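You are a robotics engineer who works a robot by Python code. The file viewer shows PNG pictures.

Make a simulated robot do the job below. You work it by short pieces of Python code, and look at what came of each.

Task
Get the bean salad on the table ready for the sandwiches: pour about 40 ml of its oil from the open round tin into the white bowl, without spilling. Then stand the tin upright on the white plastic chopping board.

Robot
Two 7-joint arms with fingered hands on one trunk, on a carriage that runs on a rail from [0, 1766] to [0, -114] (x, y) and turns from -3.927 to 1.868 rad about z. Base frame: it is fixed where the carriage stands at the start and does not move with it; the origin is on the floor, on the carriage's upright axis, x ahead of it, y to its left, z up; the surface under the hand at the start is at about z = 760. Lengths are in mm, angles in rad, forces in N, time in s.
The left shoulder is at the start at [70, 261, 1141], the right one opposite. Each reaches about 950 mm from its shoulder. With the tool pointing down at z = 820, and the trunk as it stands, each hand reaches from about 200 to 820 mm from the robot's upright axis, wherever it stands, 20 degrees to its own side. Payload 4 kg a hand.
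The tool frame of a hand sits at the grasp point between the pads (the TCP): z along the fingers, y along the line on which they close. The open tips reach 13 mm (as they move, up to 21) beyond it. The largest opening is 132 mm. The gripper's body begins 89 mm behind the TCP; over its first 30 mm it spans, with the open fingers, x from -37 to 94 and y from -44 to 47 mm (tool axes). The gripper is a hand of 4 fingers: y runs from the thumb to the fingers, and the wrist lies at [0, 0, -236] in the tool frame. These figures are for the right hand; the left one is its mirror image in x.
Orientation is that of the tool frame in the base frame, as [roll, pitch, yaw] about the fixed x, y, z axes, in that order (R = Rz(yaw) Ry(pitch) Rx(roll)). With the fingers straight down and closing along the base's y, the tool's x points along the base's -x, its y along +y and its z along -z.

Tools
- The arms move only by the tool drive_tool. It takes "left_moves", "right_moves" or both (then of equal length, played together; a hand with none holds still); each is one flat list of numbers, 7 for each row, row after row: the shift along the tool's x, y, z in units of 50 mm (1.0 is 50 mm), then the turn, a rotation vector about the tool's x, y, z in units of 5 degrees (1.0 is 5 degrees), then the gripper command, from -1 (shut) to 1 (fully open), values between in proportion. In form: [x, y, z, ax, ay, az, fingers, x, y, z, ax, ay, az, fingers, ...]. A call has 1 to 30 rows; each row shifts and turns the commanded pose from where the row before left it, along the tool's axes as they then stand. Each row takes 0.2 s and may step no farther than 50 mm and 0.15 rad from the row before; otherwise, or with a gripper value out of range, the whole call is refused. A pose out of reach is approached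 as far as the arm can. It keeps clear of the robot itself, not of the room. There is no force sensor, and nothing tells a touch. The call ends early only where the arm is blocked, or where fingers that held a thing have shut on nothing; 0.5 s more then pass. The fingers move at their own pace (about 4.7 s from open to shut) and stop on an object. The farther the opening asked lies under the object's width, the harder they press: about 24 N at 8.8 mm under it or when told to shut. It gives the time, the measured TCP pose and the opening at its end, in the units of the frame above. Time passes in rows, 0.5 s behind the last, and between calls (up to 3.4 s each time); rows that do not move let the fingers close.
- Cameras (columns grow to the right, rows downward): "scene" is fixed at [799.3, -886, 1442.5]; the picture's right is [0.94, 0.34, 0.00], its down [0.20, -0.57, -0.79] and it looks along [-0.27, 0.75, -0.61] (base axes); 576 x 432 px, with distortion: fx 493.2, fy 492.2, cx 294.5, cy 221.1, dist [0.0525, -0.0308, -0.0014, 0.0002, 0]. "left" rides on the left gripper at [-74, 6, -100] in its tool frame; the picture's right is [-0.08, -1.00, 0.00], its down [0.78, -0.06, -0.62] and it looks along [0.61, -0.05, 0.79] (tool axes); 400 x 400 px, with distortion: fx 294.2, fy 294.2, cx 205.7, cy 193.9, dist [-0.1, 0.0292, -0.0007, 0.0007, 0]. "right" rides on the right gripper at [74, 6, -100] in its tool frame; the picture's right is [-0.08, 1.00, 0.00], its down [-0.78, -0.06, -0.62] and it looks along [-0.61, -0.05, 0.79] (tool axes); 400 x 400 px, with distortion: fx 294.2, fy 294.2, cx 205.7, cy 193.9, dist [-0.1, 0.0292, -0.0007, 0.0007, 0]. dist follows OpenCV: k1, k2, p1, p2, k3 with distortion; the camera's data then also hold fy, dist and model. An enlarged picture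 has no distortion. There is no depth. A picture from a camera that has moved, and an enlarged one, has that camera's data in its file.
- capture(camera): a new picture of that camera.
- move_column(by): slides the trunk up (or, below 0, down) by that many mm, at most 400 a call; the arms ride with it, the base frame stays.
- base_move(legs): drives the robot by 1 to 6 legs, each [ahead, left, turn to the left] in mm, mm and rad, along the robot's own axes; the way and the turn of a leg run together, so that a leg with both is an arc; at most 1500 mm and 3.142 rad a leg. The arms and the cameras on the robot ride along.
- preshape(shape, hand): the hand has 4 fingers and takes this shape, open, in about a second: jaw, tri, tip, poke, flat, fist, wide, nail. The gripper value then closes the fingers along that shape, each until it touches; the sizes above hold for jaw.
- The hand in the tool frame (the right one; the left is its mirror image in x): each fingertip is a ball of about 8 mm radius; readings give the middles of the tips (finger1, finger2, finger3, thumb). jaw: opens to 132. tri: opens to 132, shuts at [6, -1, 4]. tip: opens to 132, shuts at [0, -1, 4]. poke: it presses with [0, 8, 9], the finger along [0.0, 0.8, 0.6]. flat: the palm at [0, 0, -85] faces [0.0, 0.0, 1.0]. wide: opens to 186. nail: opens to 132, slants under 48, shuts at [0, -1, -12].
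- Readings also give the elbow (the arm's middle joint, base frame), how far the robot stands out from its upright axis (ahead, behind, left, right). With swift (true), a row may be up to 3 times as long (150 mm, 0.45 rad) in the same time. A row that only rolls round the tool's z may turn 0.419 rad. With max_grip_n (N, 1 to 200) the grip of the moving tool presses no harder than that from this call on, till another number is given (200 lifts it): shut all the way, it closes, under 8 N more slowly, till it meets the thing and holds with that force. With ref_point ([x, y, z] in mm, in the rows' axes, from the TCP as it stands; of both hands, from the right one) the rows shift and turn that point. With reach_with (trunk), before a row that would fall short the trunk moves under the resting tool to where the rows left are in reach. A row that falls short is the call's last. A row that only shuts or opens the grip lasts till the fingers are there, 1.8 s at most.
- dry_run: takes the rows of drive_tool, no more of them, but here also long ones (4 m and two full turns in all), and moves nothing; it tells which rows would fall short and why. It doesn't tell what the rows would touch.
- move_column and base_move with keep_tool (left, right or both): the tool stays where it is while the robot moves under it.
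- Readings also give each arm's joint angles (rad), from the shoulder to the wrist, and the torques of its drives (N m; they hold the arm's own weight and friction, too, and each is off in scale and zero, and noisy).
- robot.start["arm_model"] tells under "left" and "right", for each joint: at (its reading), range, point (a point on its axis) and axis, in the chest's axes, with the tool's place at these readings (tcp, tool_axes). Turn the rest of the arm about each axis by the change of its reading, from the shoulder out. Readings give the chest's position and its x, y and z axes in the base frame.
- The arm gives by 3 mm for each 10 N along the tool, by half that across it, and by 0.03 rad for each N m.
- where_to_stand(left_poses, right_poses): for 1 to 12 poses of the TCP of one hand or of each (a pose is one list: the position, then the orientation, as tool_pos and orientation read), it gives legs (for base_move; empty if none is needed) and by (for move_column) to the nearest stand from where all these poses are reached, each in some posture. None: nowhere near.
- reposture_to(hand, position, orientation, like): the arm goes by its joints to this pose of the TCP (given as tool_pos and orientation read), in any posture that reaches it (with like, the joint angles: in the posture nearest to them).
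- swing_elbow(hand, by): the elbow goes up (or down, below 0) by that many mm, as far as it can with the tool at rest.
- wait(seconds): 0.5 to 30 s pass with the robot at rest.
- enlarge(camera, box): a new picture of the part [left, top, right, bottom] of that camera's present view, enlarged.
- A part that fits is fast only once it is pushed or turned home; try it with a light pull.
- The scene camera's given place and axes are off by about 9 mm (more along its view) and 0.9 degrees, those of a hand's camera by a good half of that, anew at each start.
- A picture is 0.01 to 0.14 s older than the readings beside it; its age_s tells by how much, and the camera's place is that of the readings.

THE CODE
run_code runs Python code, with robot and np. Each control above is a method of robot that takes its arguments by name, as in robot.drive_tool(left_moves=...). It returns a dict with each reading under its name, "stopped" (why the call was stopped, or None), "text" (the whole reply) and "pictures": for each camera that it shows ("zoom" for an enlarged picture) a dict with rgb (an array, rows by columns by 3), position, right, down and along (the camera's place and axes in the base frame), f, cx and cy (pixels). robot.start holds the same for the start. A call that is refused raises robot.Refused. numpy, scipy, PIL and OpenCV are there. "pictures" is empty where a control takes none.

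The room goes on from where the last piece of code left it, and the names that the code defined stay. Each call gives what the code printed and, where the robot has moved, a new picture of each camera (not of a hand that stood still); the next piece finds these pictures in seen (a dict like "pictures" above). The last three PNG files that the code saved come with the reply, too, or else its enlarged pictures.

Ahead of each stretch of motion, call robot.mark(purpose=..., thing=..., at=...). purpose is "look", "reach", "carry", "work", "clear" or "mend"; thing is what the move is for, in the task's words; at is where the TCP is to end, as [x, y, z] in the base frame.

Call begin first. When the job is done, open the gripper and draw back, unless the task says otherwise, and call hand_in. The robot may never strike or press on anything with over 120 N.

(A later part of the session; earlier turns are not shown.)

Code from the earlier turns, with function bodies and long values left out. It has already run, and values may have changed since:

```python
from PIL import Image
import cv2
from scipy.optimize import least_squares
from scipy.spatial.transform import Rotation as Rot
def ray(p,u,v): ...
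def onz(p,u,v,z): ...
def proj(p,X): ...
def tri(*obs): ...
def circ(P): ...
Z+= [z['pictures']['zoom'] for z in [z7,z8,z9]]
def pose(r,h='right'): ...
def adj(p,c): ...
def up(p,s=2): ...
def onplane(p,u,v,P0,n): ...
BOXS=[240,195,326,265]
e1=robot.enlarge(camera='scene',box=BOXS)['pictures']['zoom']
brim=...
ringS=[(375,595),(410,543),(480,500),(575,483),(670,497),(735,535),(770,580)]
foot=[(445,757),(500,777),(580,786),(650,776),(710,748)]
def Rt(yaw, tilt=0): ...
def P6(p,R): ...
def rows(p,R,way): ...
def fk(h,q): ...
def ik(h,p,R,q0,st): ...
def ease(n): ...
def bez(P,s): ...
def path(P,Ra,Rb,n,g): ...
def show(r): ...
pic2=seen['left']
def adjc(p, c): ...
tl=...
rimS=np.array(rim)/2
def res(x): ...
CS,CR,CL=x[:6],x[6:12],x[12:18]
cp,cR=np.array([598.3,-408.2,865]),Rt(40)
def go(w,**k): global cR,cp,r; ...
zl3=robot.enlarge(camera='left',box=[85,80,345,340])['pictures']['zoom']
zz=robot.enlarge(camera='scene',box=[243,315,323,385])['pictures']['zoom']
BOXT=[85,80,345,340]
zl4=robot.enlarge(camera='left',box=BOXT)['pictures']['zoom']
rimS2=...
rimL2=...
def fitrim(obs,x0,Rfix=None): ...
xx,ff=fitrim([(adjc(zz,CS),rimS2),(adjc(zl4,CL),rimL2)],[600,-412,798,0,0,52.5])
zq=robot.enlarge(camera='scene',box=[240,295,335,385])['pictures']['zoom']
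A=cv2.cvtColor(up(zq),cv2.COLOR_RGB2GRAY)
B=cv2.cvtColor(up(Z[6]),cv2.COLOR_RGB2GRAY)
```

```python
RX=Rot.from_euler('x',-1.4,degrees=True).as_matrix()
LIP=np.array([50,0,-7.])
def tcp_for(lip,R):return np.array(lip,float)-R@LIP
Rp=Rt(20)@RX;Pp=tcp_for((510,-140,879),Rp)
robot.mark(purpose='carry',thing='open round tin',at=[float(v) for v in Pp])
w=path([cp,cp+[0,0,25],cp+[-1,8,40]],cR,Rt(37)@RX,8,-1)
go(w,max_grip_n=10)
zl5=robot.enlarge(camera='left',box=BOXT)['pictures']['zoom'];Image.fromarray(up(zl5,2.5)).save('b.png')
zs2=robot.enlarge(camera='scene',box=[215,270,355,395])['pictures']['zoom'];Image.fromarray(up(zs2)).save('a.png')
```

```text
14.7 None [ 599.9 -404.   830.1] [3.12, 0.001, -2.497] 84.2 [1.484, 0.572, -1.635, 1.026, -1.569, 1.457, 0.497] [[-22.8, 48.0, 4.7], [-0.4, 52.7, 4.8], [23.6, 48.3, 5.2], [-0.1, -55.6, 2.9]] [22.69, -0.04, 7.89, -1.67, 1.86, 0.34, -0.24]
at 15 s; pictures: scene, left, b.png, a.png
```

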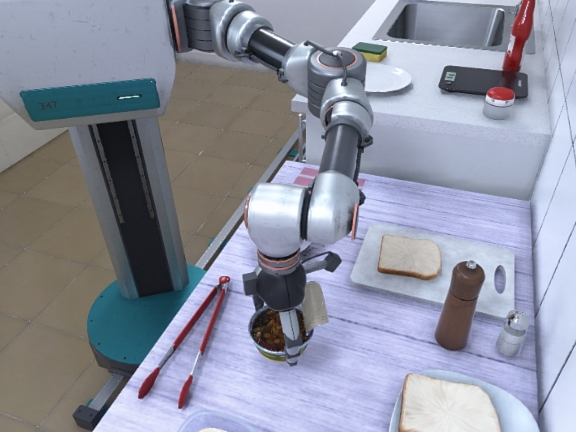

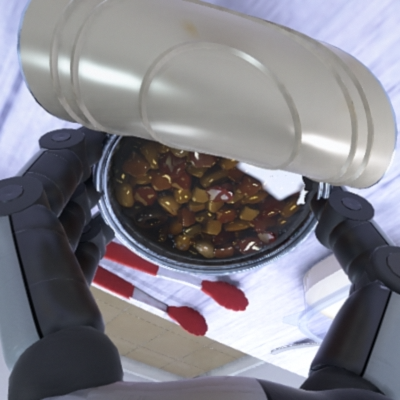

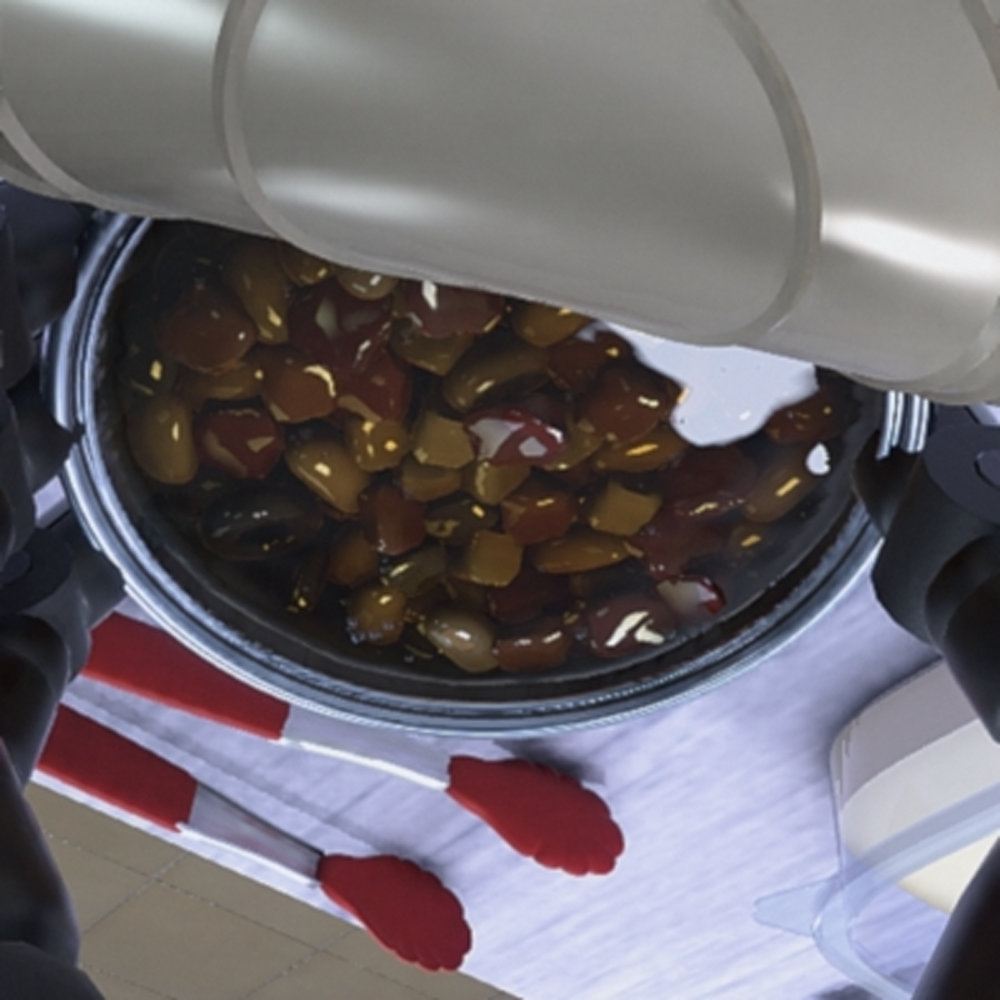

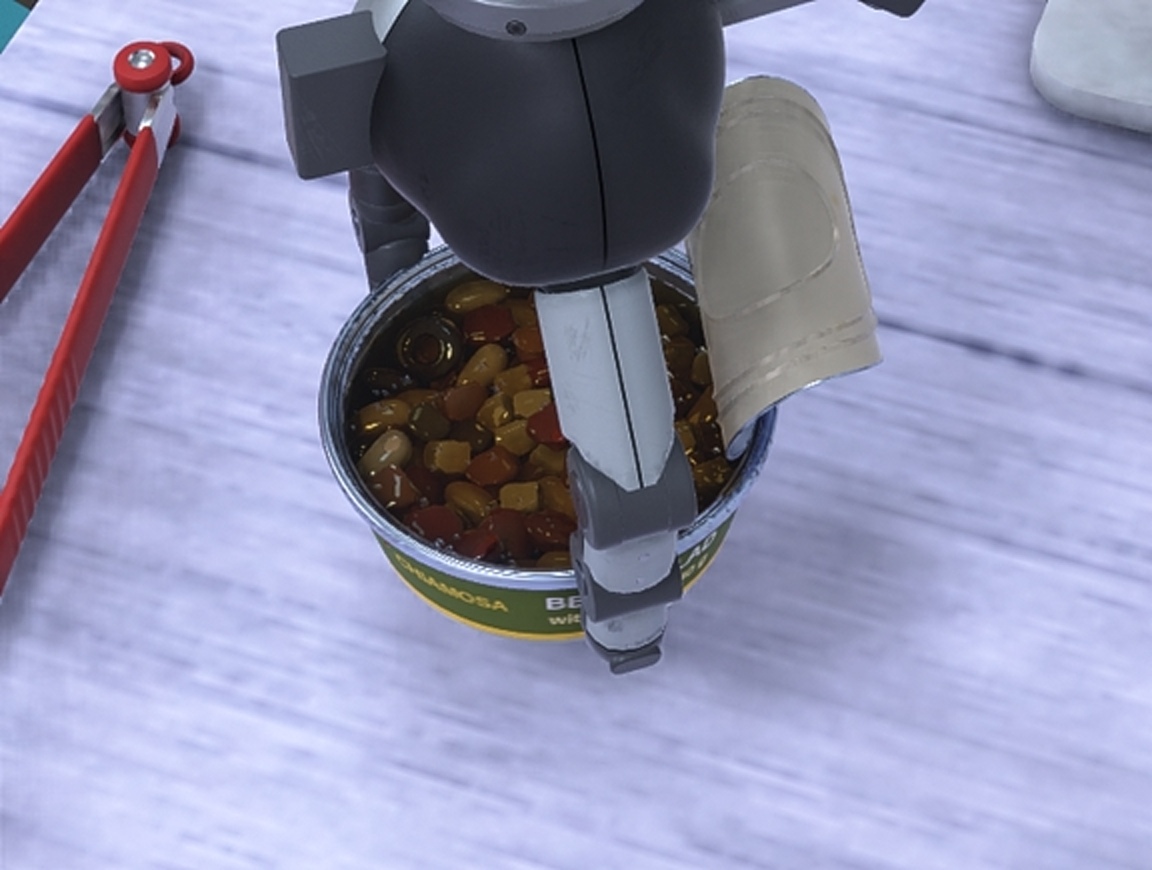

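```python
w=path([cp,(597,-380,880),(570,-220,876),Pp],cR,Rp,26,-1)
go(w)
zl6=robot.enlarge(camera='left',box=BOXT)['pictures']['zoom'];Image.fromarray(up(zl6,2.5)).save('b.png')
BOXW=[215,130,385,275]
zw=robot.enlarge(camera='scene',box=BOXW)['pictures']['zoom'];Image.fromarray(up(zw)).save('a.png')
e0=robot.enlarge(camera='scene',box=BOXS)['pictures']['zoom'];Image.fromarray(up(e0)).save('c.png')
```

```text
20.8 None [ 558. -124.  871.] [3.117, 0.002, -2.792] 84.2 [1.508, 1.337, -1.597, 2.002, -1.613, 1.522, 0.412] [[-22.8, 48.0, 4.7], [-0.4, 52.7, 4.8], [23.6, 48.3, 5.2], [-0.1, -55.6, 2.9]] [11.46, 1.12, 8.49, -1.93, 1.86, 0.26, -0.27]
at 21 s; pictures: scene, left, b.png, a.png, c.png
```

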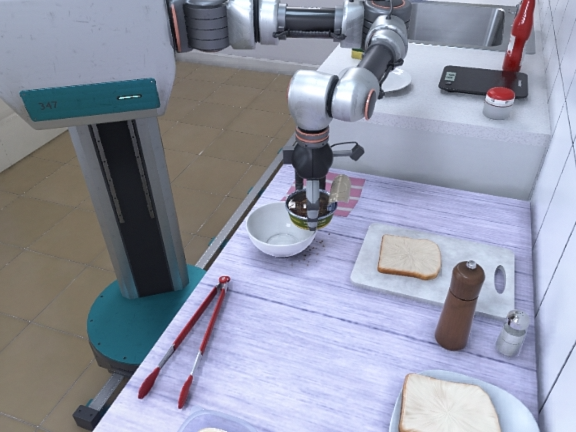

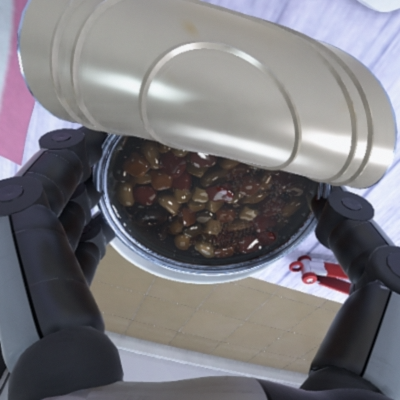

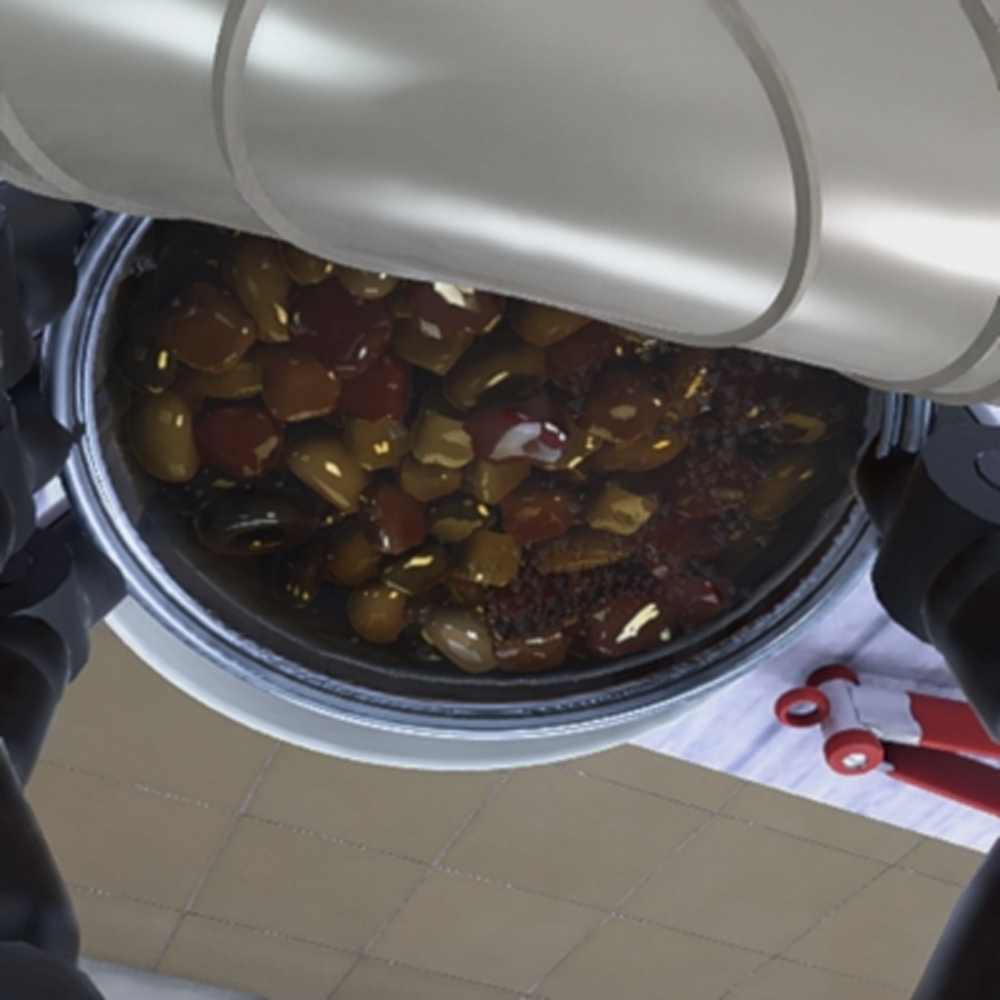

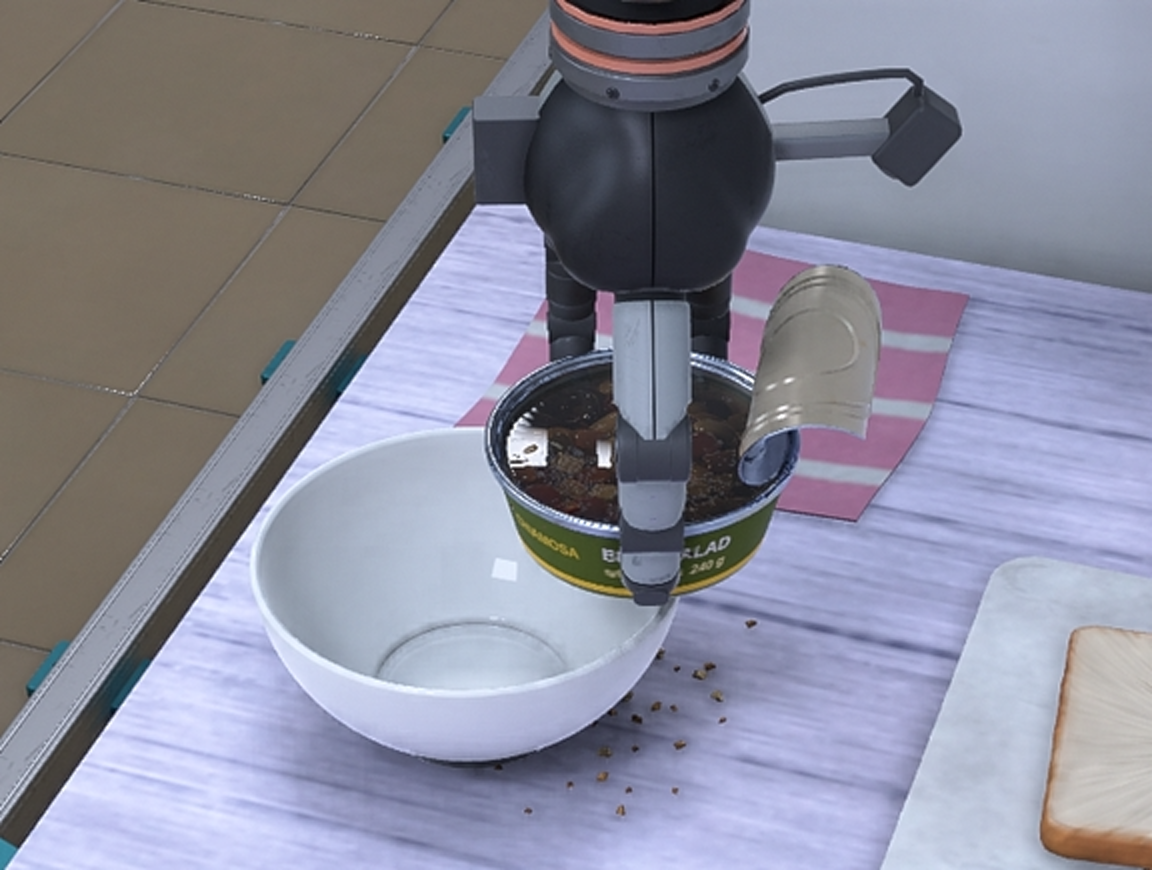

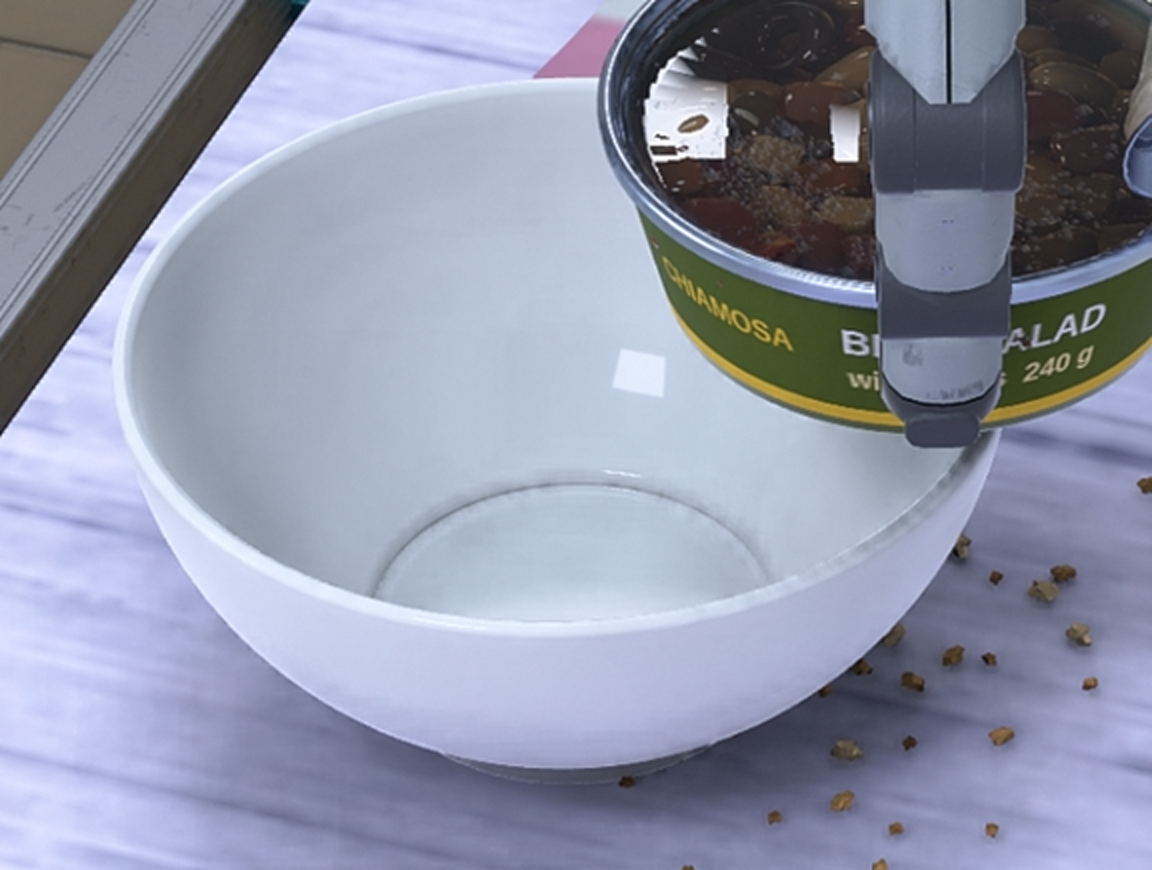

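```python
def lipat(th):
    s=min(th/11,1)
    return np.array([510-5*s,-140-1.8*s,np.interp(th,[0,11,20,40],[879,867,859,857])])
def pourpose(th):
    R=Rt(20,th)@RX;return tcp_for(lipat(th),R),R
TH=0
def tilt(th,n,hold=0):
    global TH
    w=[(*pourpose(TH+(th-TH)*s),-1) for s in ease(n)]
    w+=[w[-1]]*hold;go(w);TH=th
shots=[]
def look():
    zl=robot.enlarge(camera='left',box=BOXT)['pictures']['zoom'];Image.fromarray(up(zl,2)).save('b.png')
    e=robot.enlarge(camera='scene',box=BOXS)['pictures']['zoom'];Image.fromarray(up(e)).save('c.png');shots.append((TH,e,zl))
robot.mark(purpose='work',thing='pour oil from the tin into the white bowl',at=[float(v) for v in pourpose(16)[0]])
tilt(11,12,3);look()
```

```text
24.4 None [ 552.8 -125.1  869.4] [3.113, 0.189, -2.794] 84.2 [1.562, 1.251, -1.655, 2.087, -1.761, 1.62, 0.585] [[-22.8, 48.0, 4.7], [-0.4, 52.7, 4.8], [23.6, 48.3, 5.2], [-0.1, -55.6, 2.9]] [11.8, 0.07, 8.73, -2.62, 1.54, 0.4, -0.35]
at 25 s; pictures: scene, left, b.png, c.png
```

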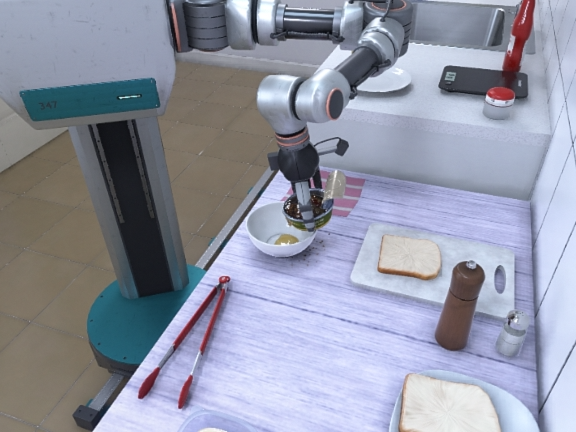

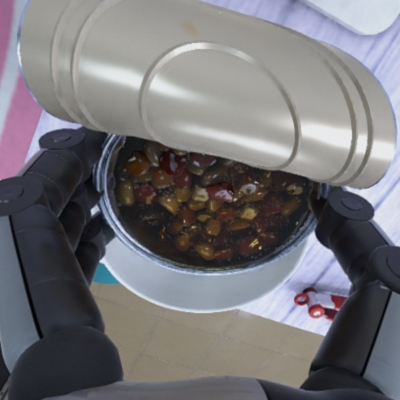

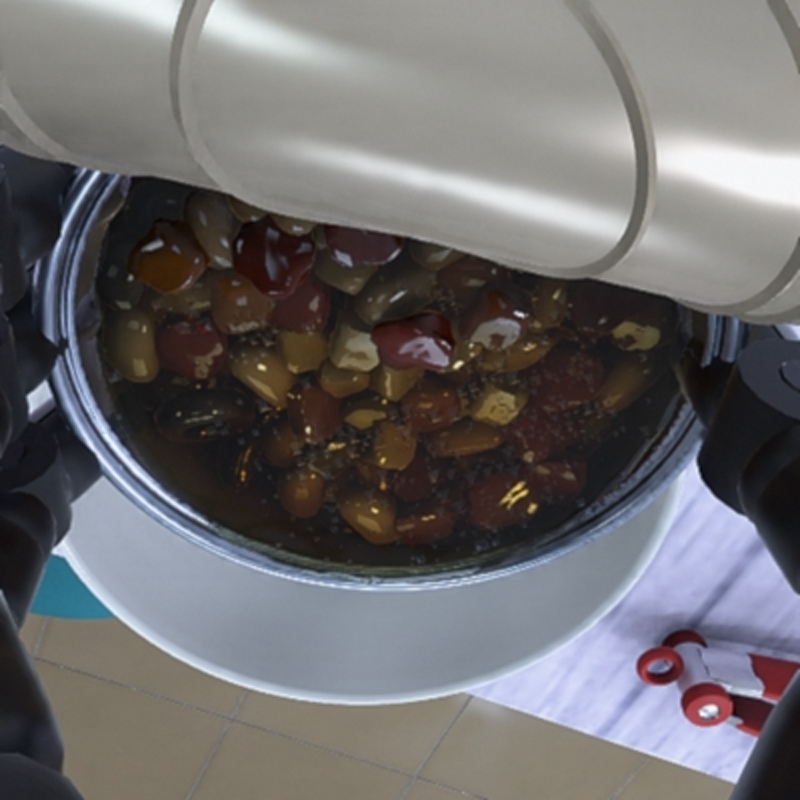

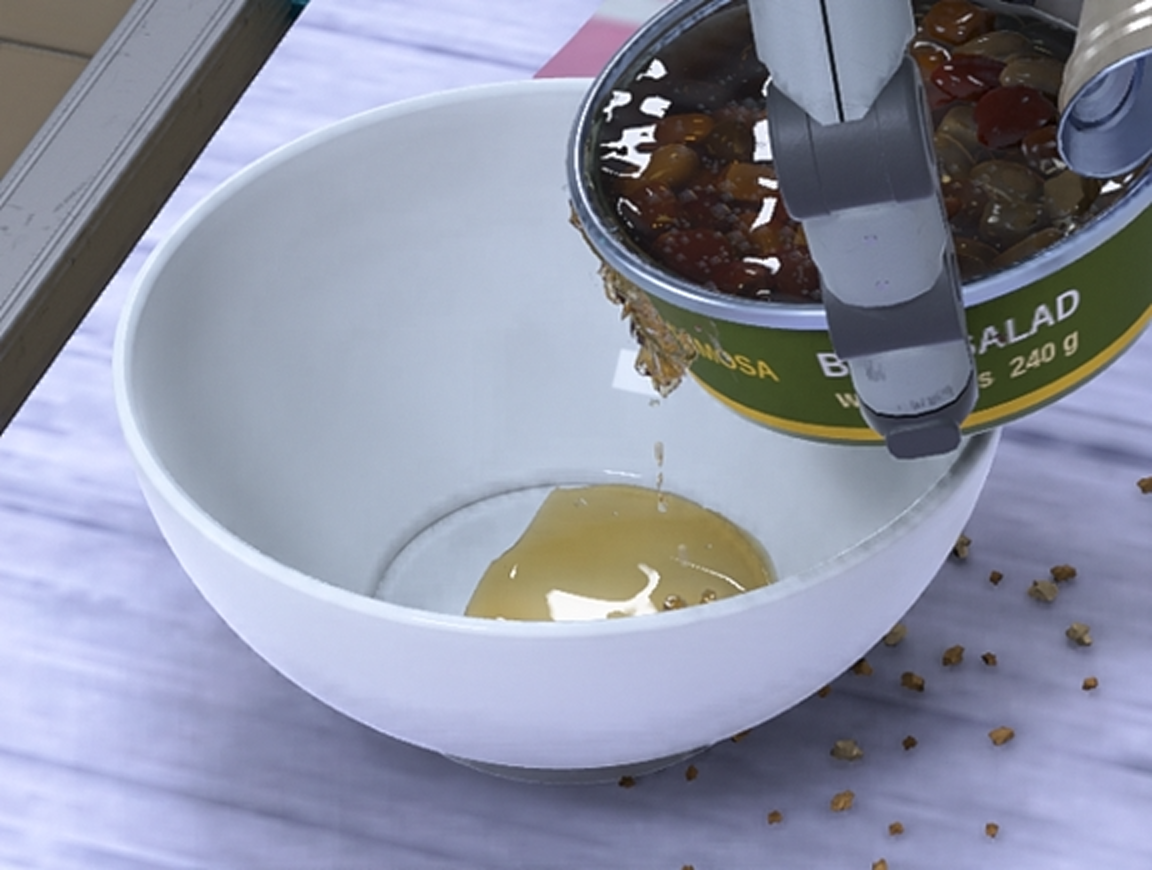

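```python
BOXU=[250,222,330,282]
u=robot.enlarge(camera='scene',box=BOXU);print(u['text']);u=u['pictures']['zoom'];Image.fromarray(up(u)).save('a.png')
look()
qe=adjc(e1,CS)
print(onz(qe,691/2,773/2,763),onz(qe,740/2,737/2,763),onz(qe,672/2,602/2,774),onz(qe,708/2,596/2,774))
```

```text
7.20 times; it has an f, cx and cy of its own
[ 531.89 -165.39  763.  ] [ 536.66 -154.17  763.  ] [ 518.41 -136.99  774.  ] [ 523.69 -133.51  774.  ]
at 29 s; pictures: a.png, b.png, c.png
```

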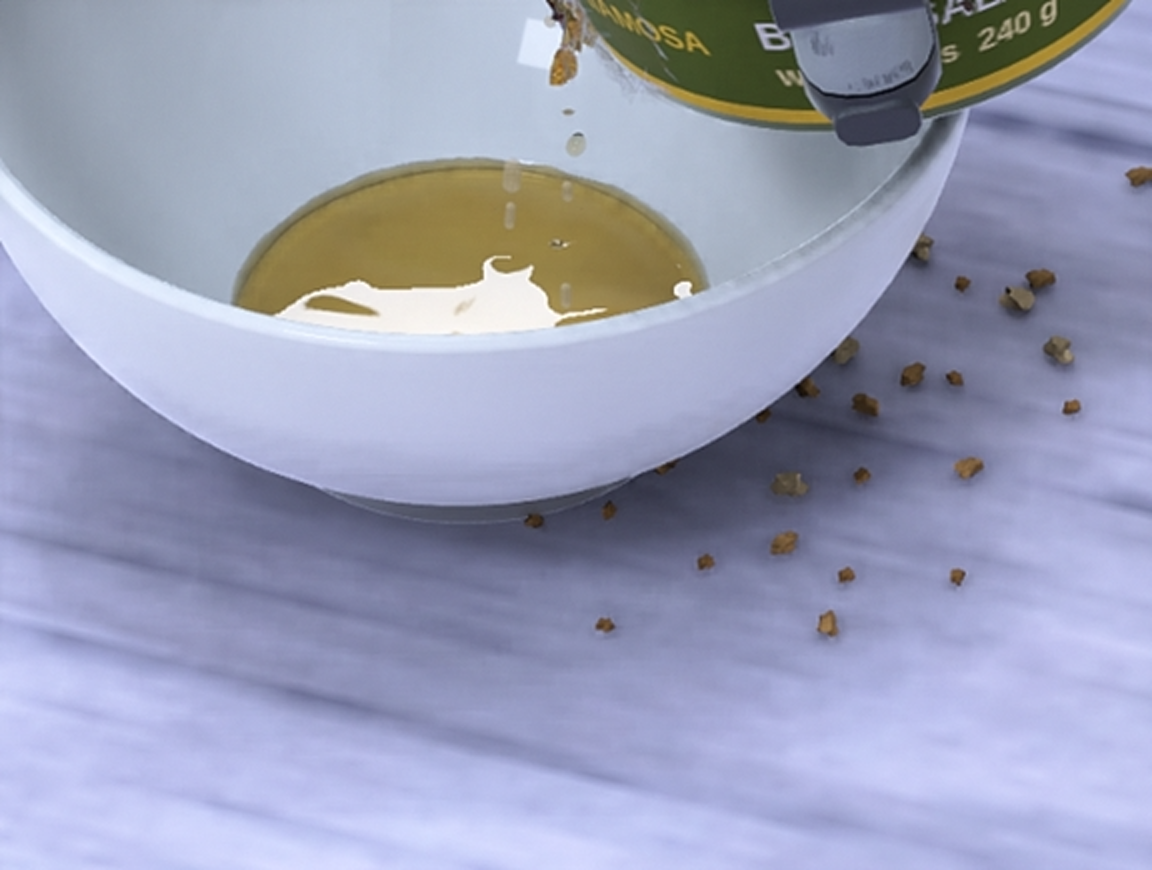

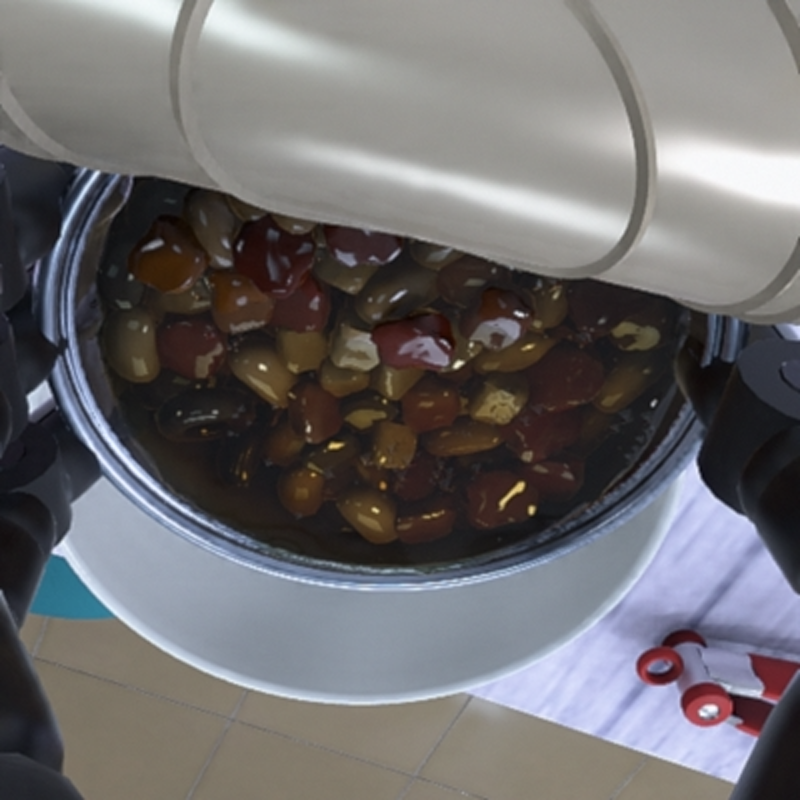

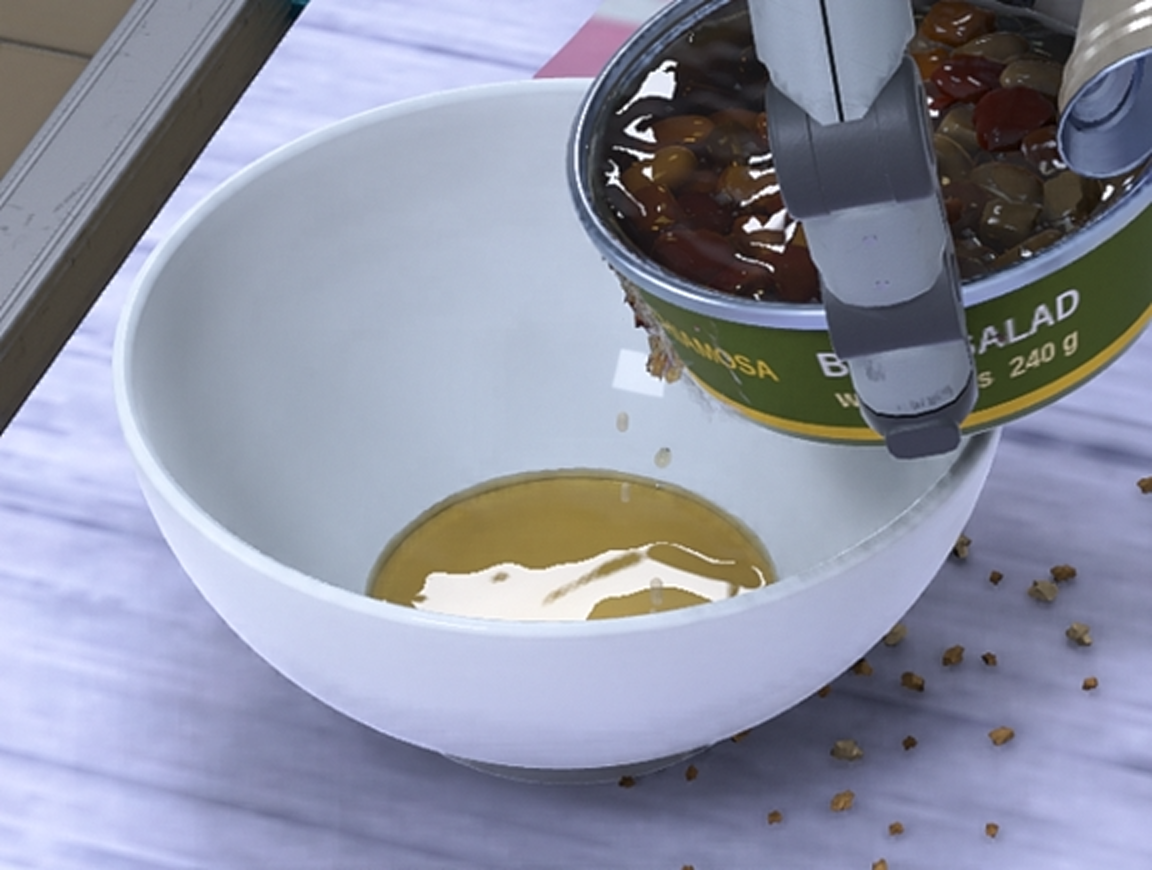

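```python
look()
qe=adjc(e1,CS)
# bowl axis from the rim's middle line
rim_in=[(130,370),(150,285),(220,205),(340,133),(465,98),(580,88),(715,101),(840,146),(938,212),(990,293),(996,370),(970,455),(890,535),(765,592),(560,621),(385,603),(240,540),(155,455)]
ZR=829.
co,ro,_=circ([onz(qe,u/2,v/2,ZR) for u,v in brim]);ci,ri,_=circ([onz(qe,u/2,v/2,ZR) for u,v in rim_in]);print(co,ro,ci,ri)
def fit_axis(q,pts,c,free=False):
    lat=np.array(q['right'])[:2]
    def f(x):return [np.linalg.norm(onz(q,u,v,x[0])[:2]-c-lat*x[2])-x[1] for u,v in pts]+[x[2]*0.01]
    s=least_squares(f,[775,38,0]);return s.x,s.fun.std()
print('ring',fit_axis(qe,np.array(ringS)/2,co),'foot',fit_axis(qe,np.array(foot)/2,co))
o1=[(366,590),(400,533),(480,484),(575,467),(670,483),(740,525),(776,575)]
print('oil',fit_axis(qe,np.array(o1)/2,co))
sil=[(140,490),(170,550),(210,605),(260,657),(320,700),(380,731),(445,753),(510,766),(575,769),(650,761),(715,742),(780,715),(850,668),(915,603),(965,530),(990,465)]
for z in range(764,830,4):
    d=[np.linalg.norm(onz(qe,u/2,v/2,z)[:2]-co) for u,v in sil];print(z,round(min(d),1),int(np.argmin(d)))
```

```text
[ 501.9  -140.92] 74.79175278739896 [ 502.04 -140.92] 71.71172225469277
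ring (array([770.65,  34.37,   0.04]), np.float64(0.1717405504927567)) foot (array([760.85,  33.82,   0.01]), np.float64(0.1317601180510232))
oil (array([773.38,  35.19,  -0.3 ]), np.float64(0.25689823604897233))
764 33.0 8
768 37.5 8
772 41.9 8
776 46.4 8
780 50.6 10
784 54.6 10
788 58.4 12
792 61.2 12
796 63.9 13
800 66.0 13
804 68.3 13
808 69.8 14
812 71.0 15
816 71.7 15
820 72.8 15
824 74.2 15
828 75.9 15
at 33 s; pictures: b.png, c.png
```

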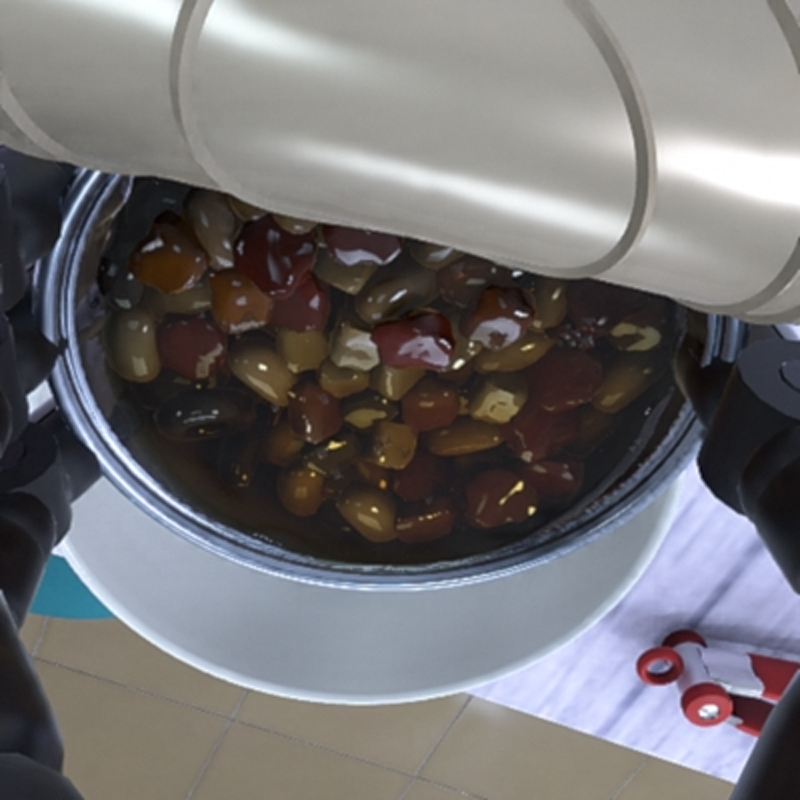

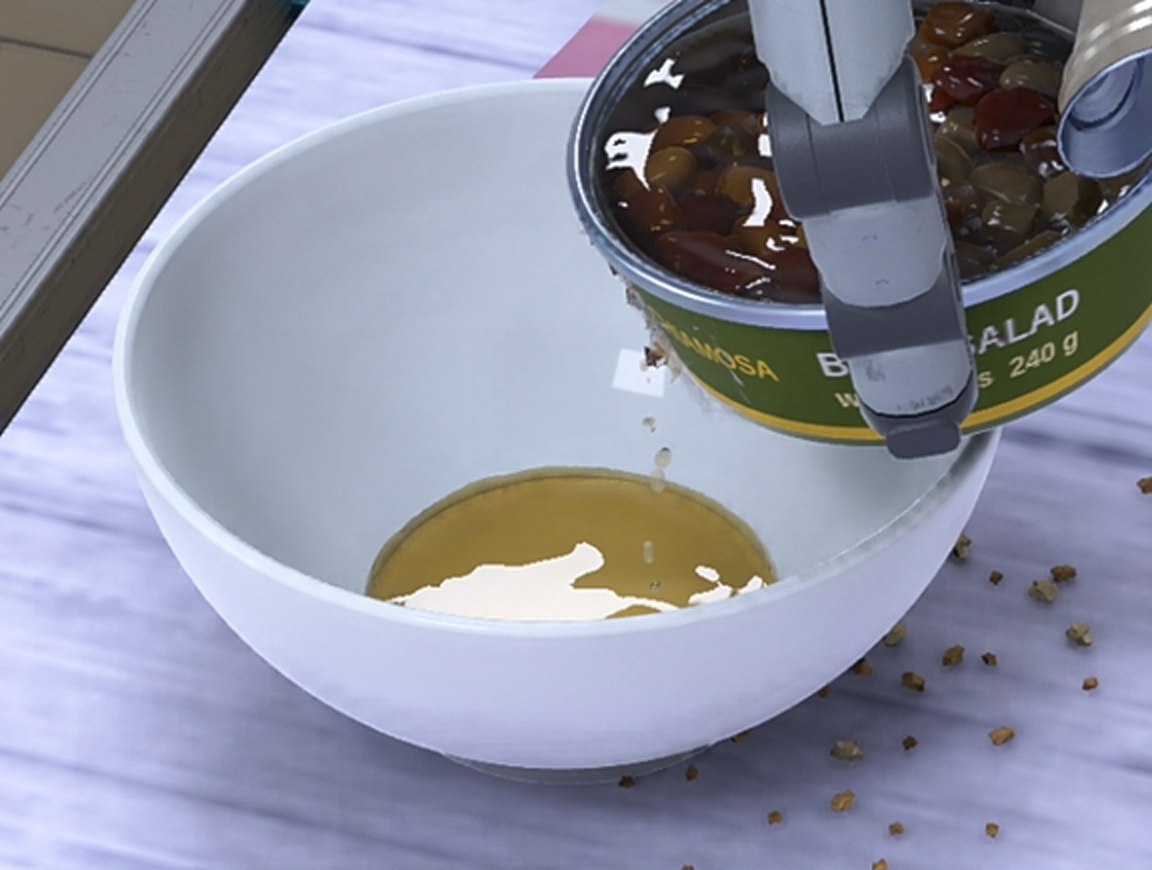

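```python
def lin(a):a=a/255.;return np.where(a<0.04045,a/12.92,((a+0.055)/1.055)**2.4)
def prof(e,u=260):
    im=e['rgb'].astype(float);ref=lin(im[150:170,180:220].mean((0,1)))/lin(e0['rgb'][150:170,180:220].astype(float).mean((0,1)))
    for v in range(206,300,5):
        a=lin(im[v-1:v+2,u-6:u+7].mean((0,1)))/lin(e0['rgb'][v-1:v+2,u-6:u+7].astype(float).mean((0,1)))/ref
        print(v*2,-np.log(a))
prof(shots[-1][1])
tilt(13.5,6,6);look()
```

```text
412 [-0.02 -0.02 -0.01]
422 [-0.02 -0.02 -0.01]
432 [-0.02 -0.02 -0.02]
442 [-0.02 -0.02 -0.02]
452 [-0.02 -0.03 -0.02]
462 [-0.01 -0.01 -0.01]
472 [0.37 0.52 0.95]
482 [0.55 0.99 2.32]
492 [0.28 0.79 2.33]
502 [0.5  1.03 2.58]
512 [0.47 1.01 2.65]
522 [0.43 0.99 2.7 ]
532 [0.46 1.02 2.73]
542 [0.47 1.02 2.69]
552 [0.46 1.01 2.68]
562 [0.31 0.76 1.87]
572 [-0.64 -0.44 -0.21]
582 [-0.63 -0.43 -0.2 ]
592 [-0.58 -0.39 -0.16]
38.6 None [ 552.9 -125.6  869.2] [3.113, 0.236, -2.795] 84.2 [1.566, 1.229, -1.658, 2.101, -1.794, 1.651, 0.623] [[-22.8, 48.0, 4.7], [-0.4, 52.7, 4.8], [23.6, 48.3, 5.2], [-0.1, -55.6, 2.9]] [12.66, 0.34, 8.54, -0.91, 1.51, 0.4, -0.28]
at 39 s; pictures: scene, b.png, c.png
```

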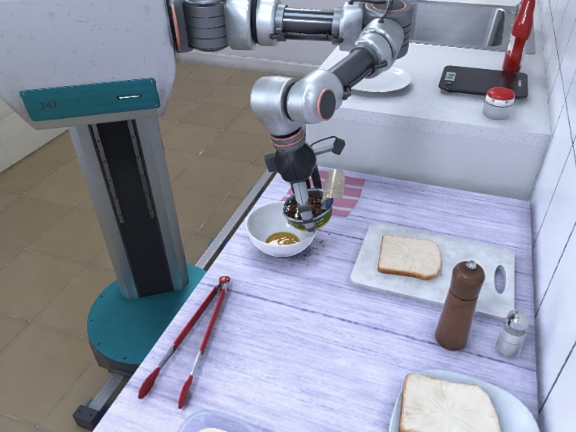

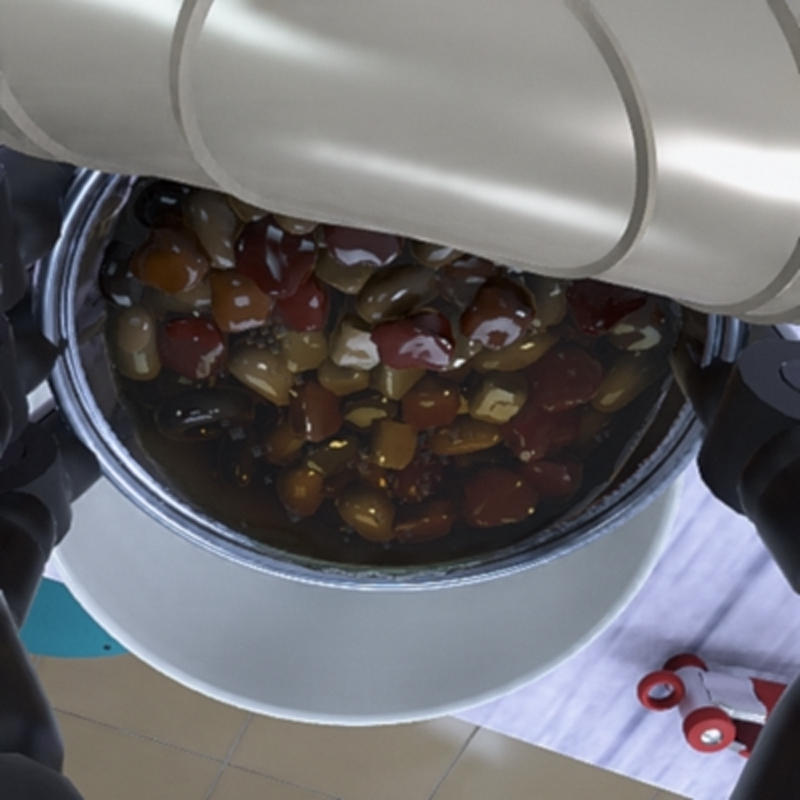

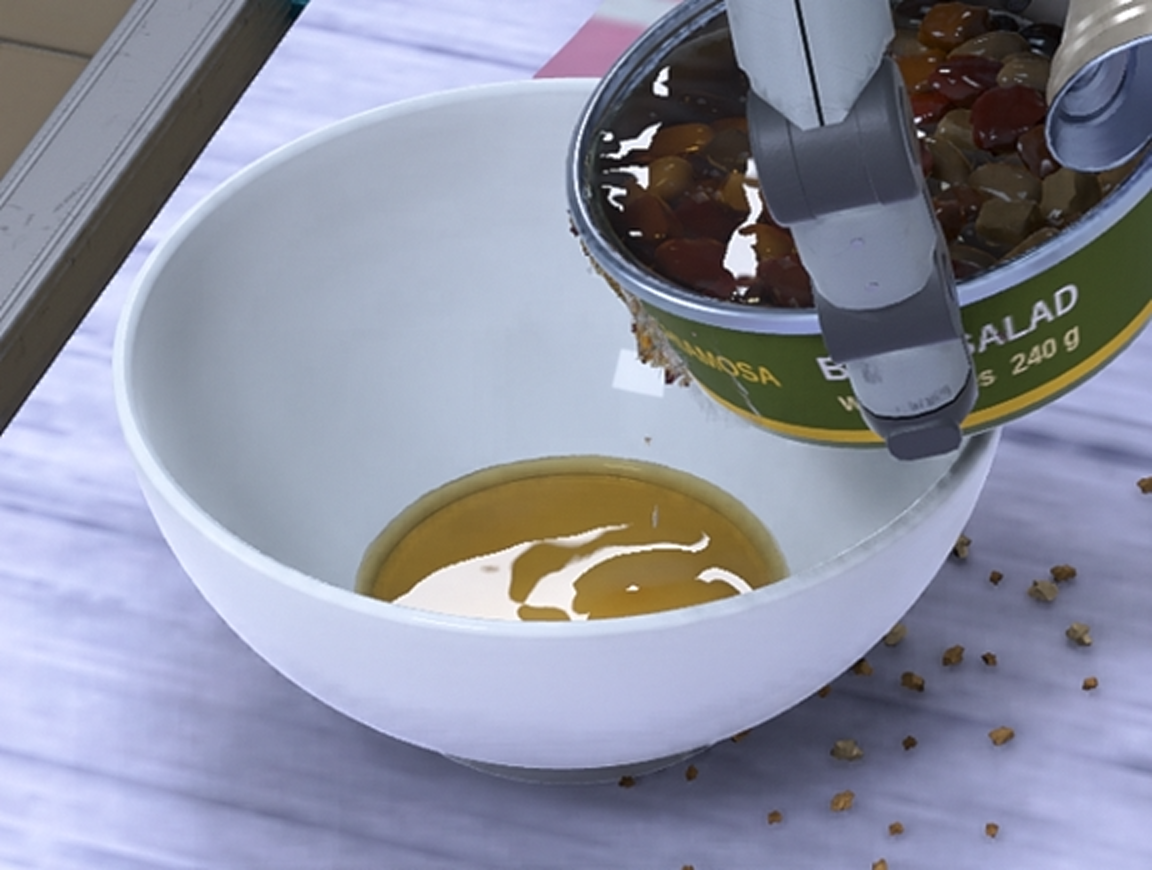

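```python
from scipy.ndimage import map_coordinates
def outline(e):
    im=e['rgb'].astype(float);b0=e0['rgb'].astype(float)
    ratio=im[...,2]/b0[...,2];ratio/=np.median(ratio[150:170,180:220])
    pts=[]
    for a in np.radians(np.arange(8,176,5)):
        s=np.arange(170,60,-0.25);uu=286+s*np.cos(a);vv=296-0.66*s*np.sin(a)
        inside=np.array([np.linalg.norm(onz(qe,u,v,ZR)[:2]-co)<70.5 for u,v in zip(uu[::4],vv[::4])]).repeat(4)[:len(s)]
        tin=(uu>315)&(vv<np.interp(uu,[315,345,400,460],[200,208,224,232]))
        val=map_coordinates(ratio,[vv,uu],order=1);ok=inside&~tin
        low=(val<0.88)&ok
        idx=[i for i in range(8,len(s)-30) if low[i:i+28].all() and ok[i-8:i].all() and not low[i-1]]
        if idx:pts.append((uu[idx[0]],vv[idx[0]]))
    return np.array(pts)
def vol(e):
    pts=outline(e);(z,rr,off),sd=fit_axis(qe,pts,co)
    return len(pts),round(z,2),round(rr,2),round(off,2),round(sd,2),'far',round(pts[:,1].min()*2,1)
look()
for th,e,_ in shots[1:]:print(th,vol(e))
prof(shots[-1][1],u=280)
```

```text
code25:5: RuntimeWarning: divide by zero encountered in divide
  ratio=im[...,2]/b0[...,2];ratio/=np.median(ratio[150:170,180:220])
11 (34, np.float64(775.41), np.float64(34.62), np.float64(0.2), np.float64(2.54), 'far', np.float64(420.0))
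11 (34, np.float64(774.49), np.float64(35.42), np.float64(-0.1), np.float64(1.25), 'far', np.float64(446.7))
13.5 (34, np.float64(774.88), np.float64(37.64), np.float64(-0.12), np.float64(0.14), 'far', np.float64(453.1))
13.5 (33, np.float64(777.79), np.float64(42.17), np.float64(-0.27), np.float64(0.04), 'far', np.float64(423.8))
412 [-0.   -0.01 -0.01]
422 [0.03 0.02 0.05]
432 [1.06 0.82 1.16]
442 [0.88 0.82 1.44]
452 [0.63 0.74 1.73]
462 [0.57 0.81 2.21]
472 [0.75 1.17 3.09]
482 [0.17 0.67 2.93]
492 [0.59 1.13 3.4 ]
502 [0.54 1.08 3.37]
512 [0.51 1.06 3.36]
522 [0.49 1.05 3.37]
532 [0.51 1.08 3.43]
542 [0.55 1.1  3.43]
552 [0.14 0.51 1.48]
562 [-0.63 -0.45 -0.22]
572 [-0.64 -0.44 -0.21]
582 [-0.6  -0.4  -0.17]
592 [-0.53 -0.33 -0.1 ]
at 43 s; pictures: b.png, c.png
```

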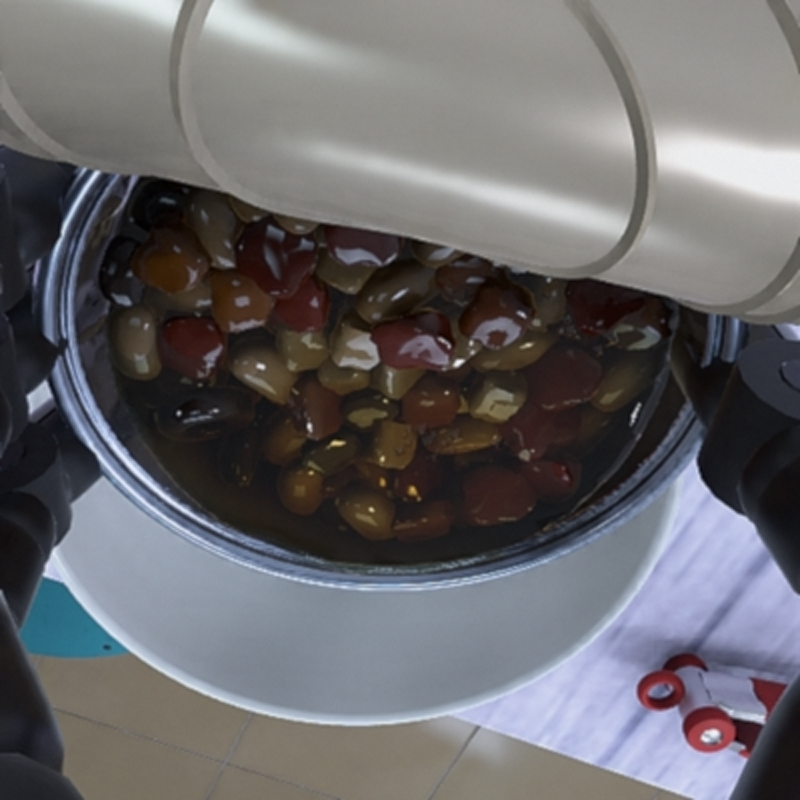

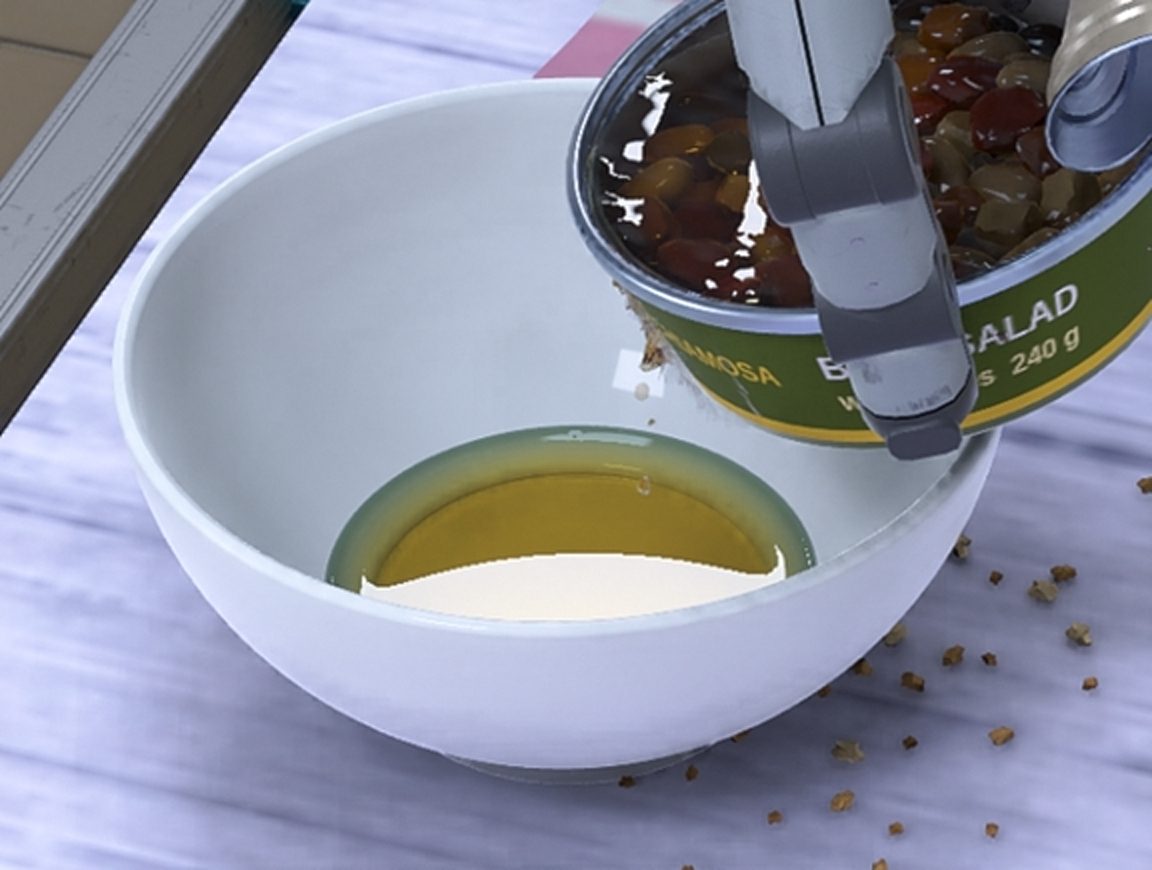

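```python
look()
def ringshift(e,plot=None):
    # sample brightness on the floor ring as if it were lifted by dz
    im=e['rgb'].astype(float)[...,:2].mean(2);dz=np.arange(-2,9,0.1)
    az=np.radians(np.r_[np.arange(108,150,1.0)]);out=[]
    for d in dz:
        P=np.c_[co[0]+34.37*np.cos(az),co[1]+34.37*np.sin(az),np.full(len(az),770.65+d)]
        uv=proj(qe,P);out.append(np.median(map_coordinates(im,[uv[:,1],uv[:,0]],order=3)))
    out=np.array(out);g=np.gradient(out)
    return dz,out,g
for th,e,_ in [(0,e0,0)]+shots[1:]:
    dz,o,g=ringshift(e);m=dz<4.5
    print(th,'steepest',round(dz[m][np.argmin(g[m])],2),'darkest',round(dz[m][np.argmin(o[m])],2))
print(vol(shots[-1][1]))
strip=np.vstack([cv2.resize(e['rgb'][200:260,190:382],None,fx=6,fy=3,interpolation=cv2.INTER_CUBIC) for e in [e0]+[s[1] for s in shots[2:]]])
Image.fromarray(strip).save('a.png')
```

```text
0 steepest -0.1 darkest 0.4
11 steepest 1.2 darkest 1.7
11 steepest 1.5 darkest 1.9
13.5 steepest 2.1 darkest 2.5
13.5 steepest 2.2 darkest 2.7
13.5 steepest 2.5 darkest 2.7
(33, np.float64(778.03), np.float64(42.58), np.float64(-0.22), np.float64(0.04), 'far', np.float64(421.2))
at 47 s; pictures: b.png, c.png, a.png
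```

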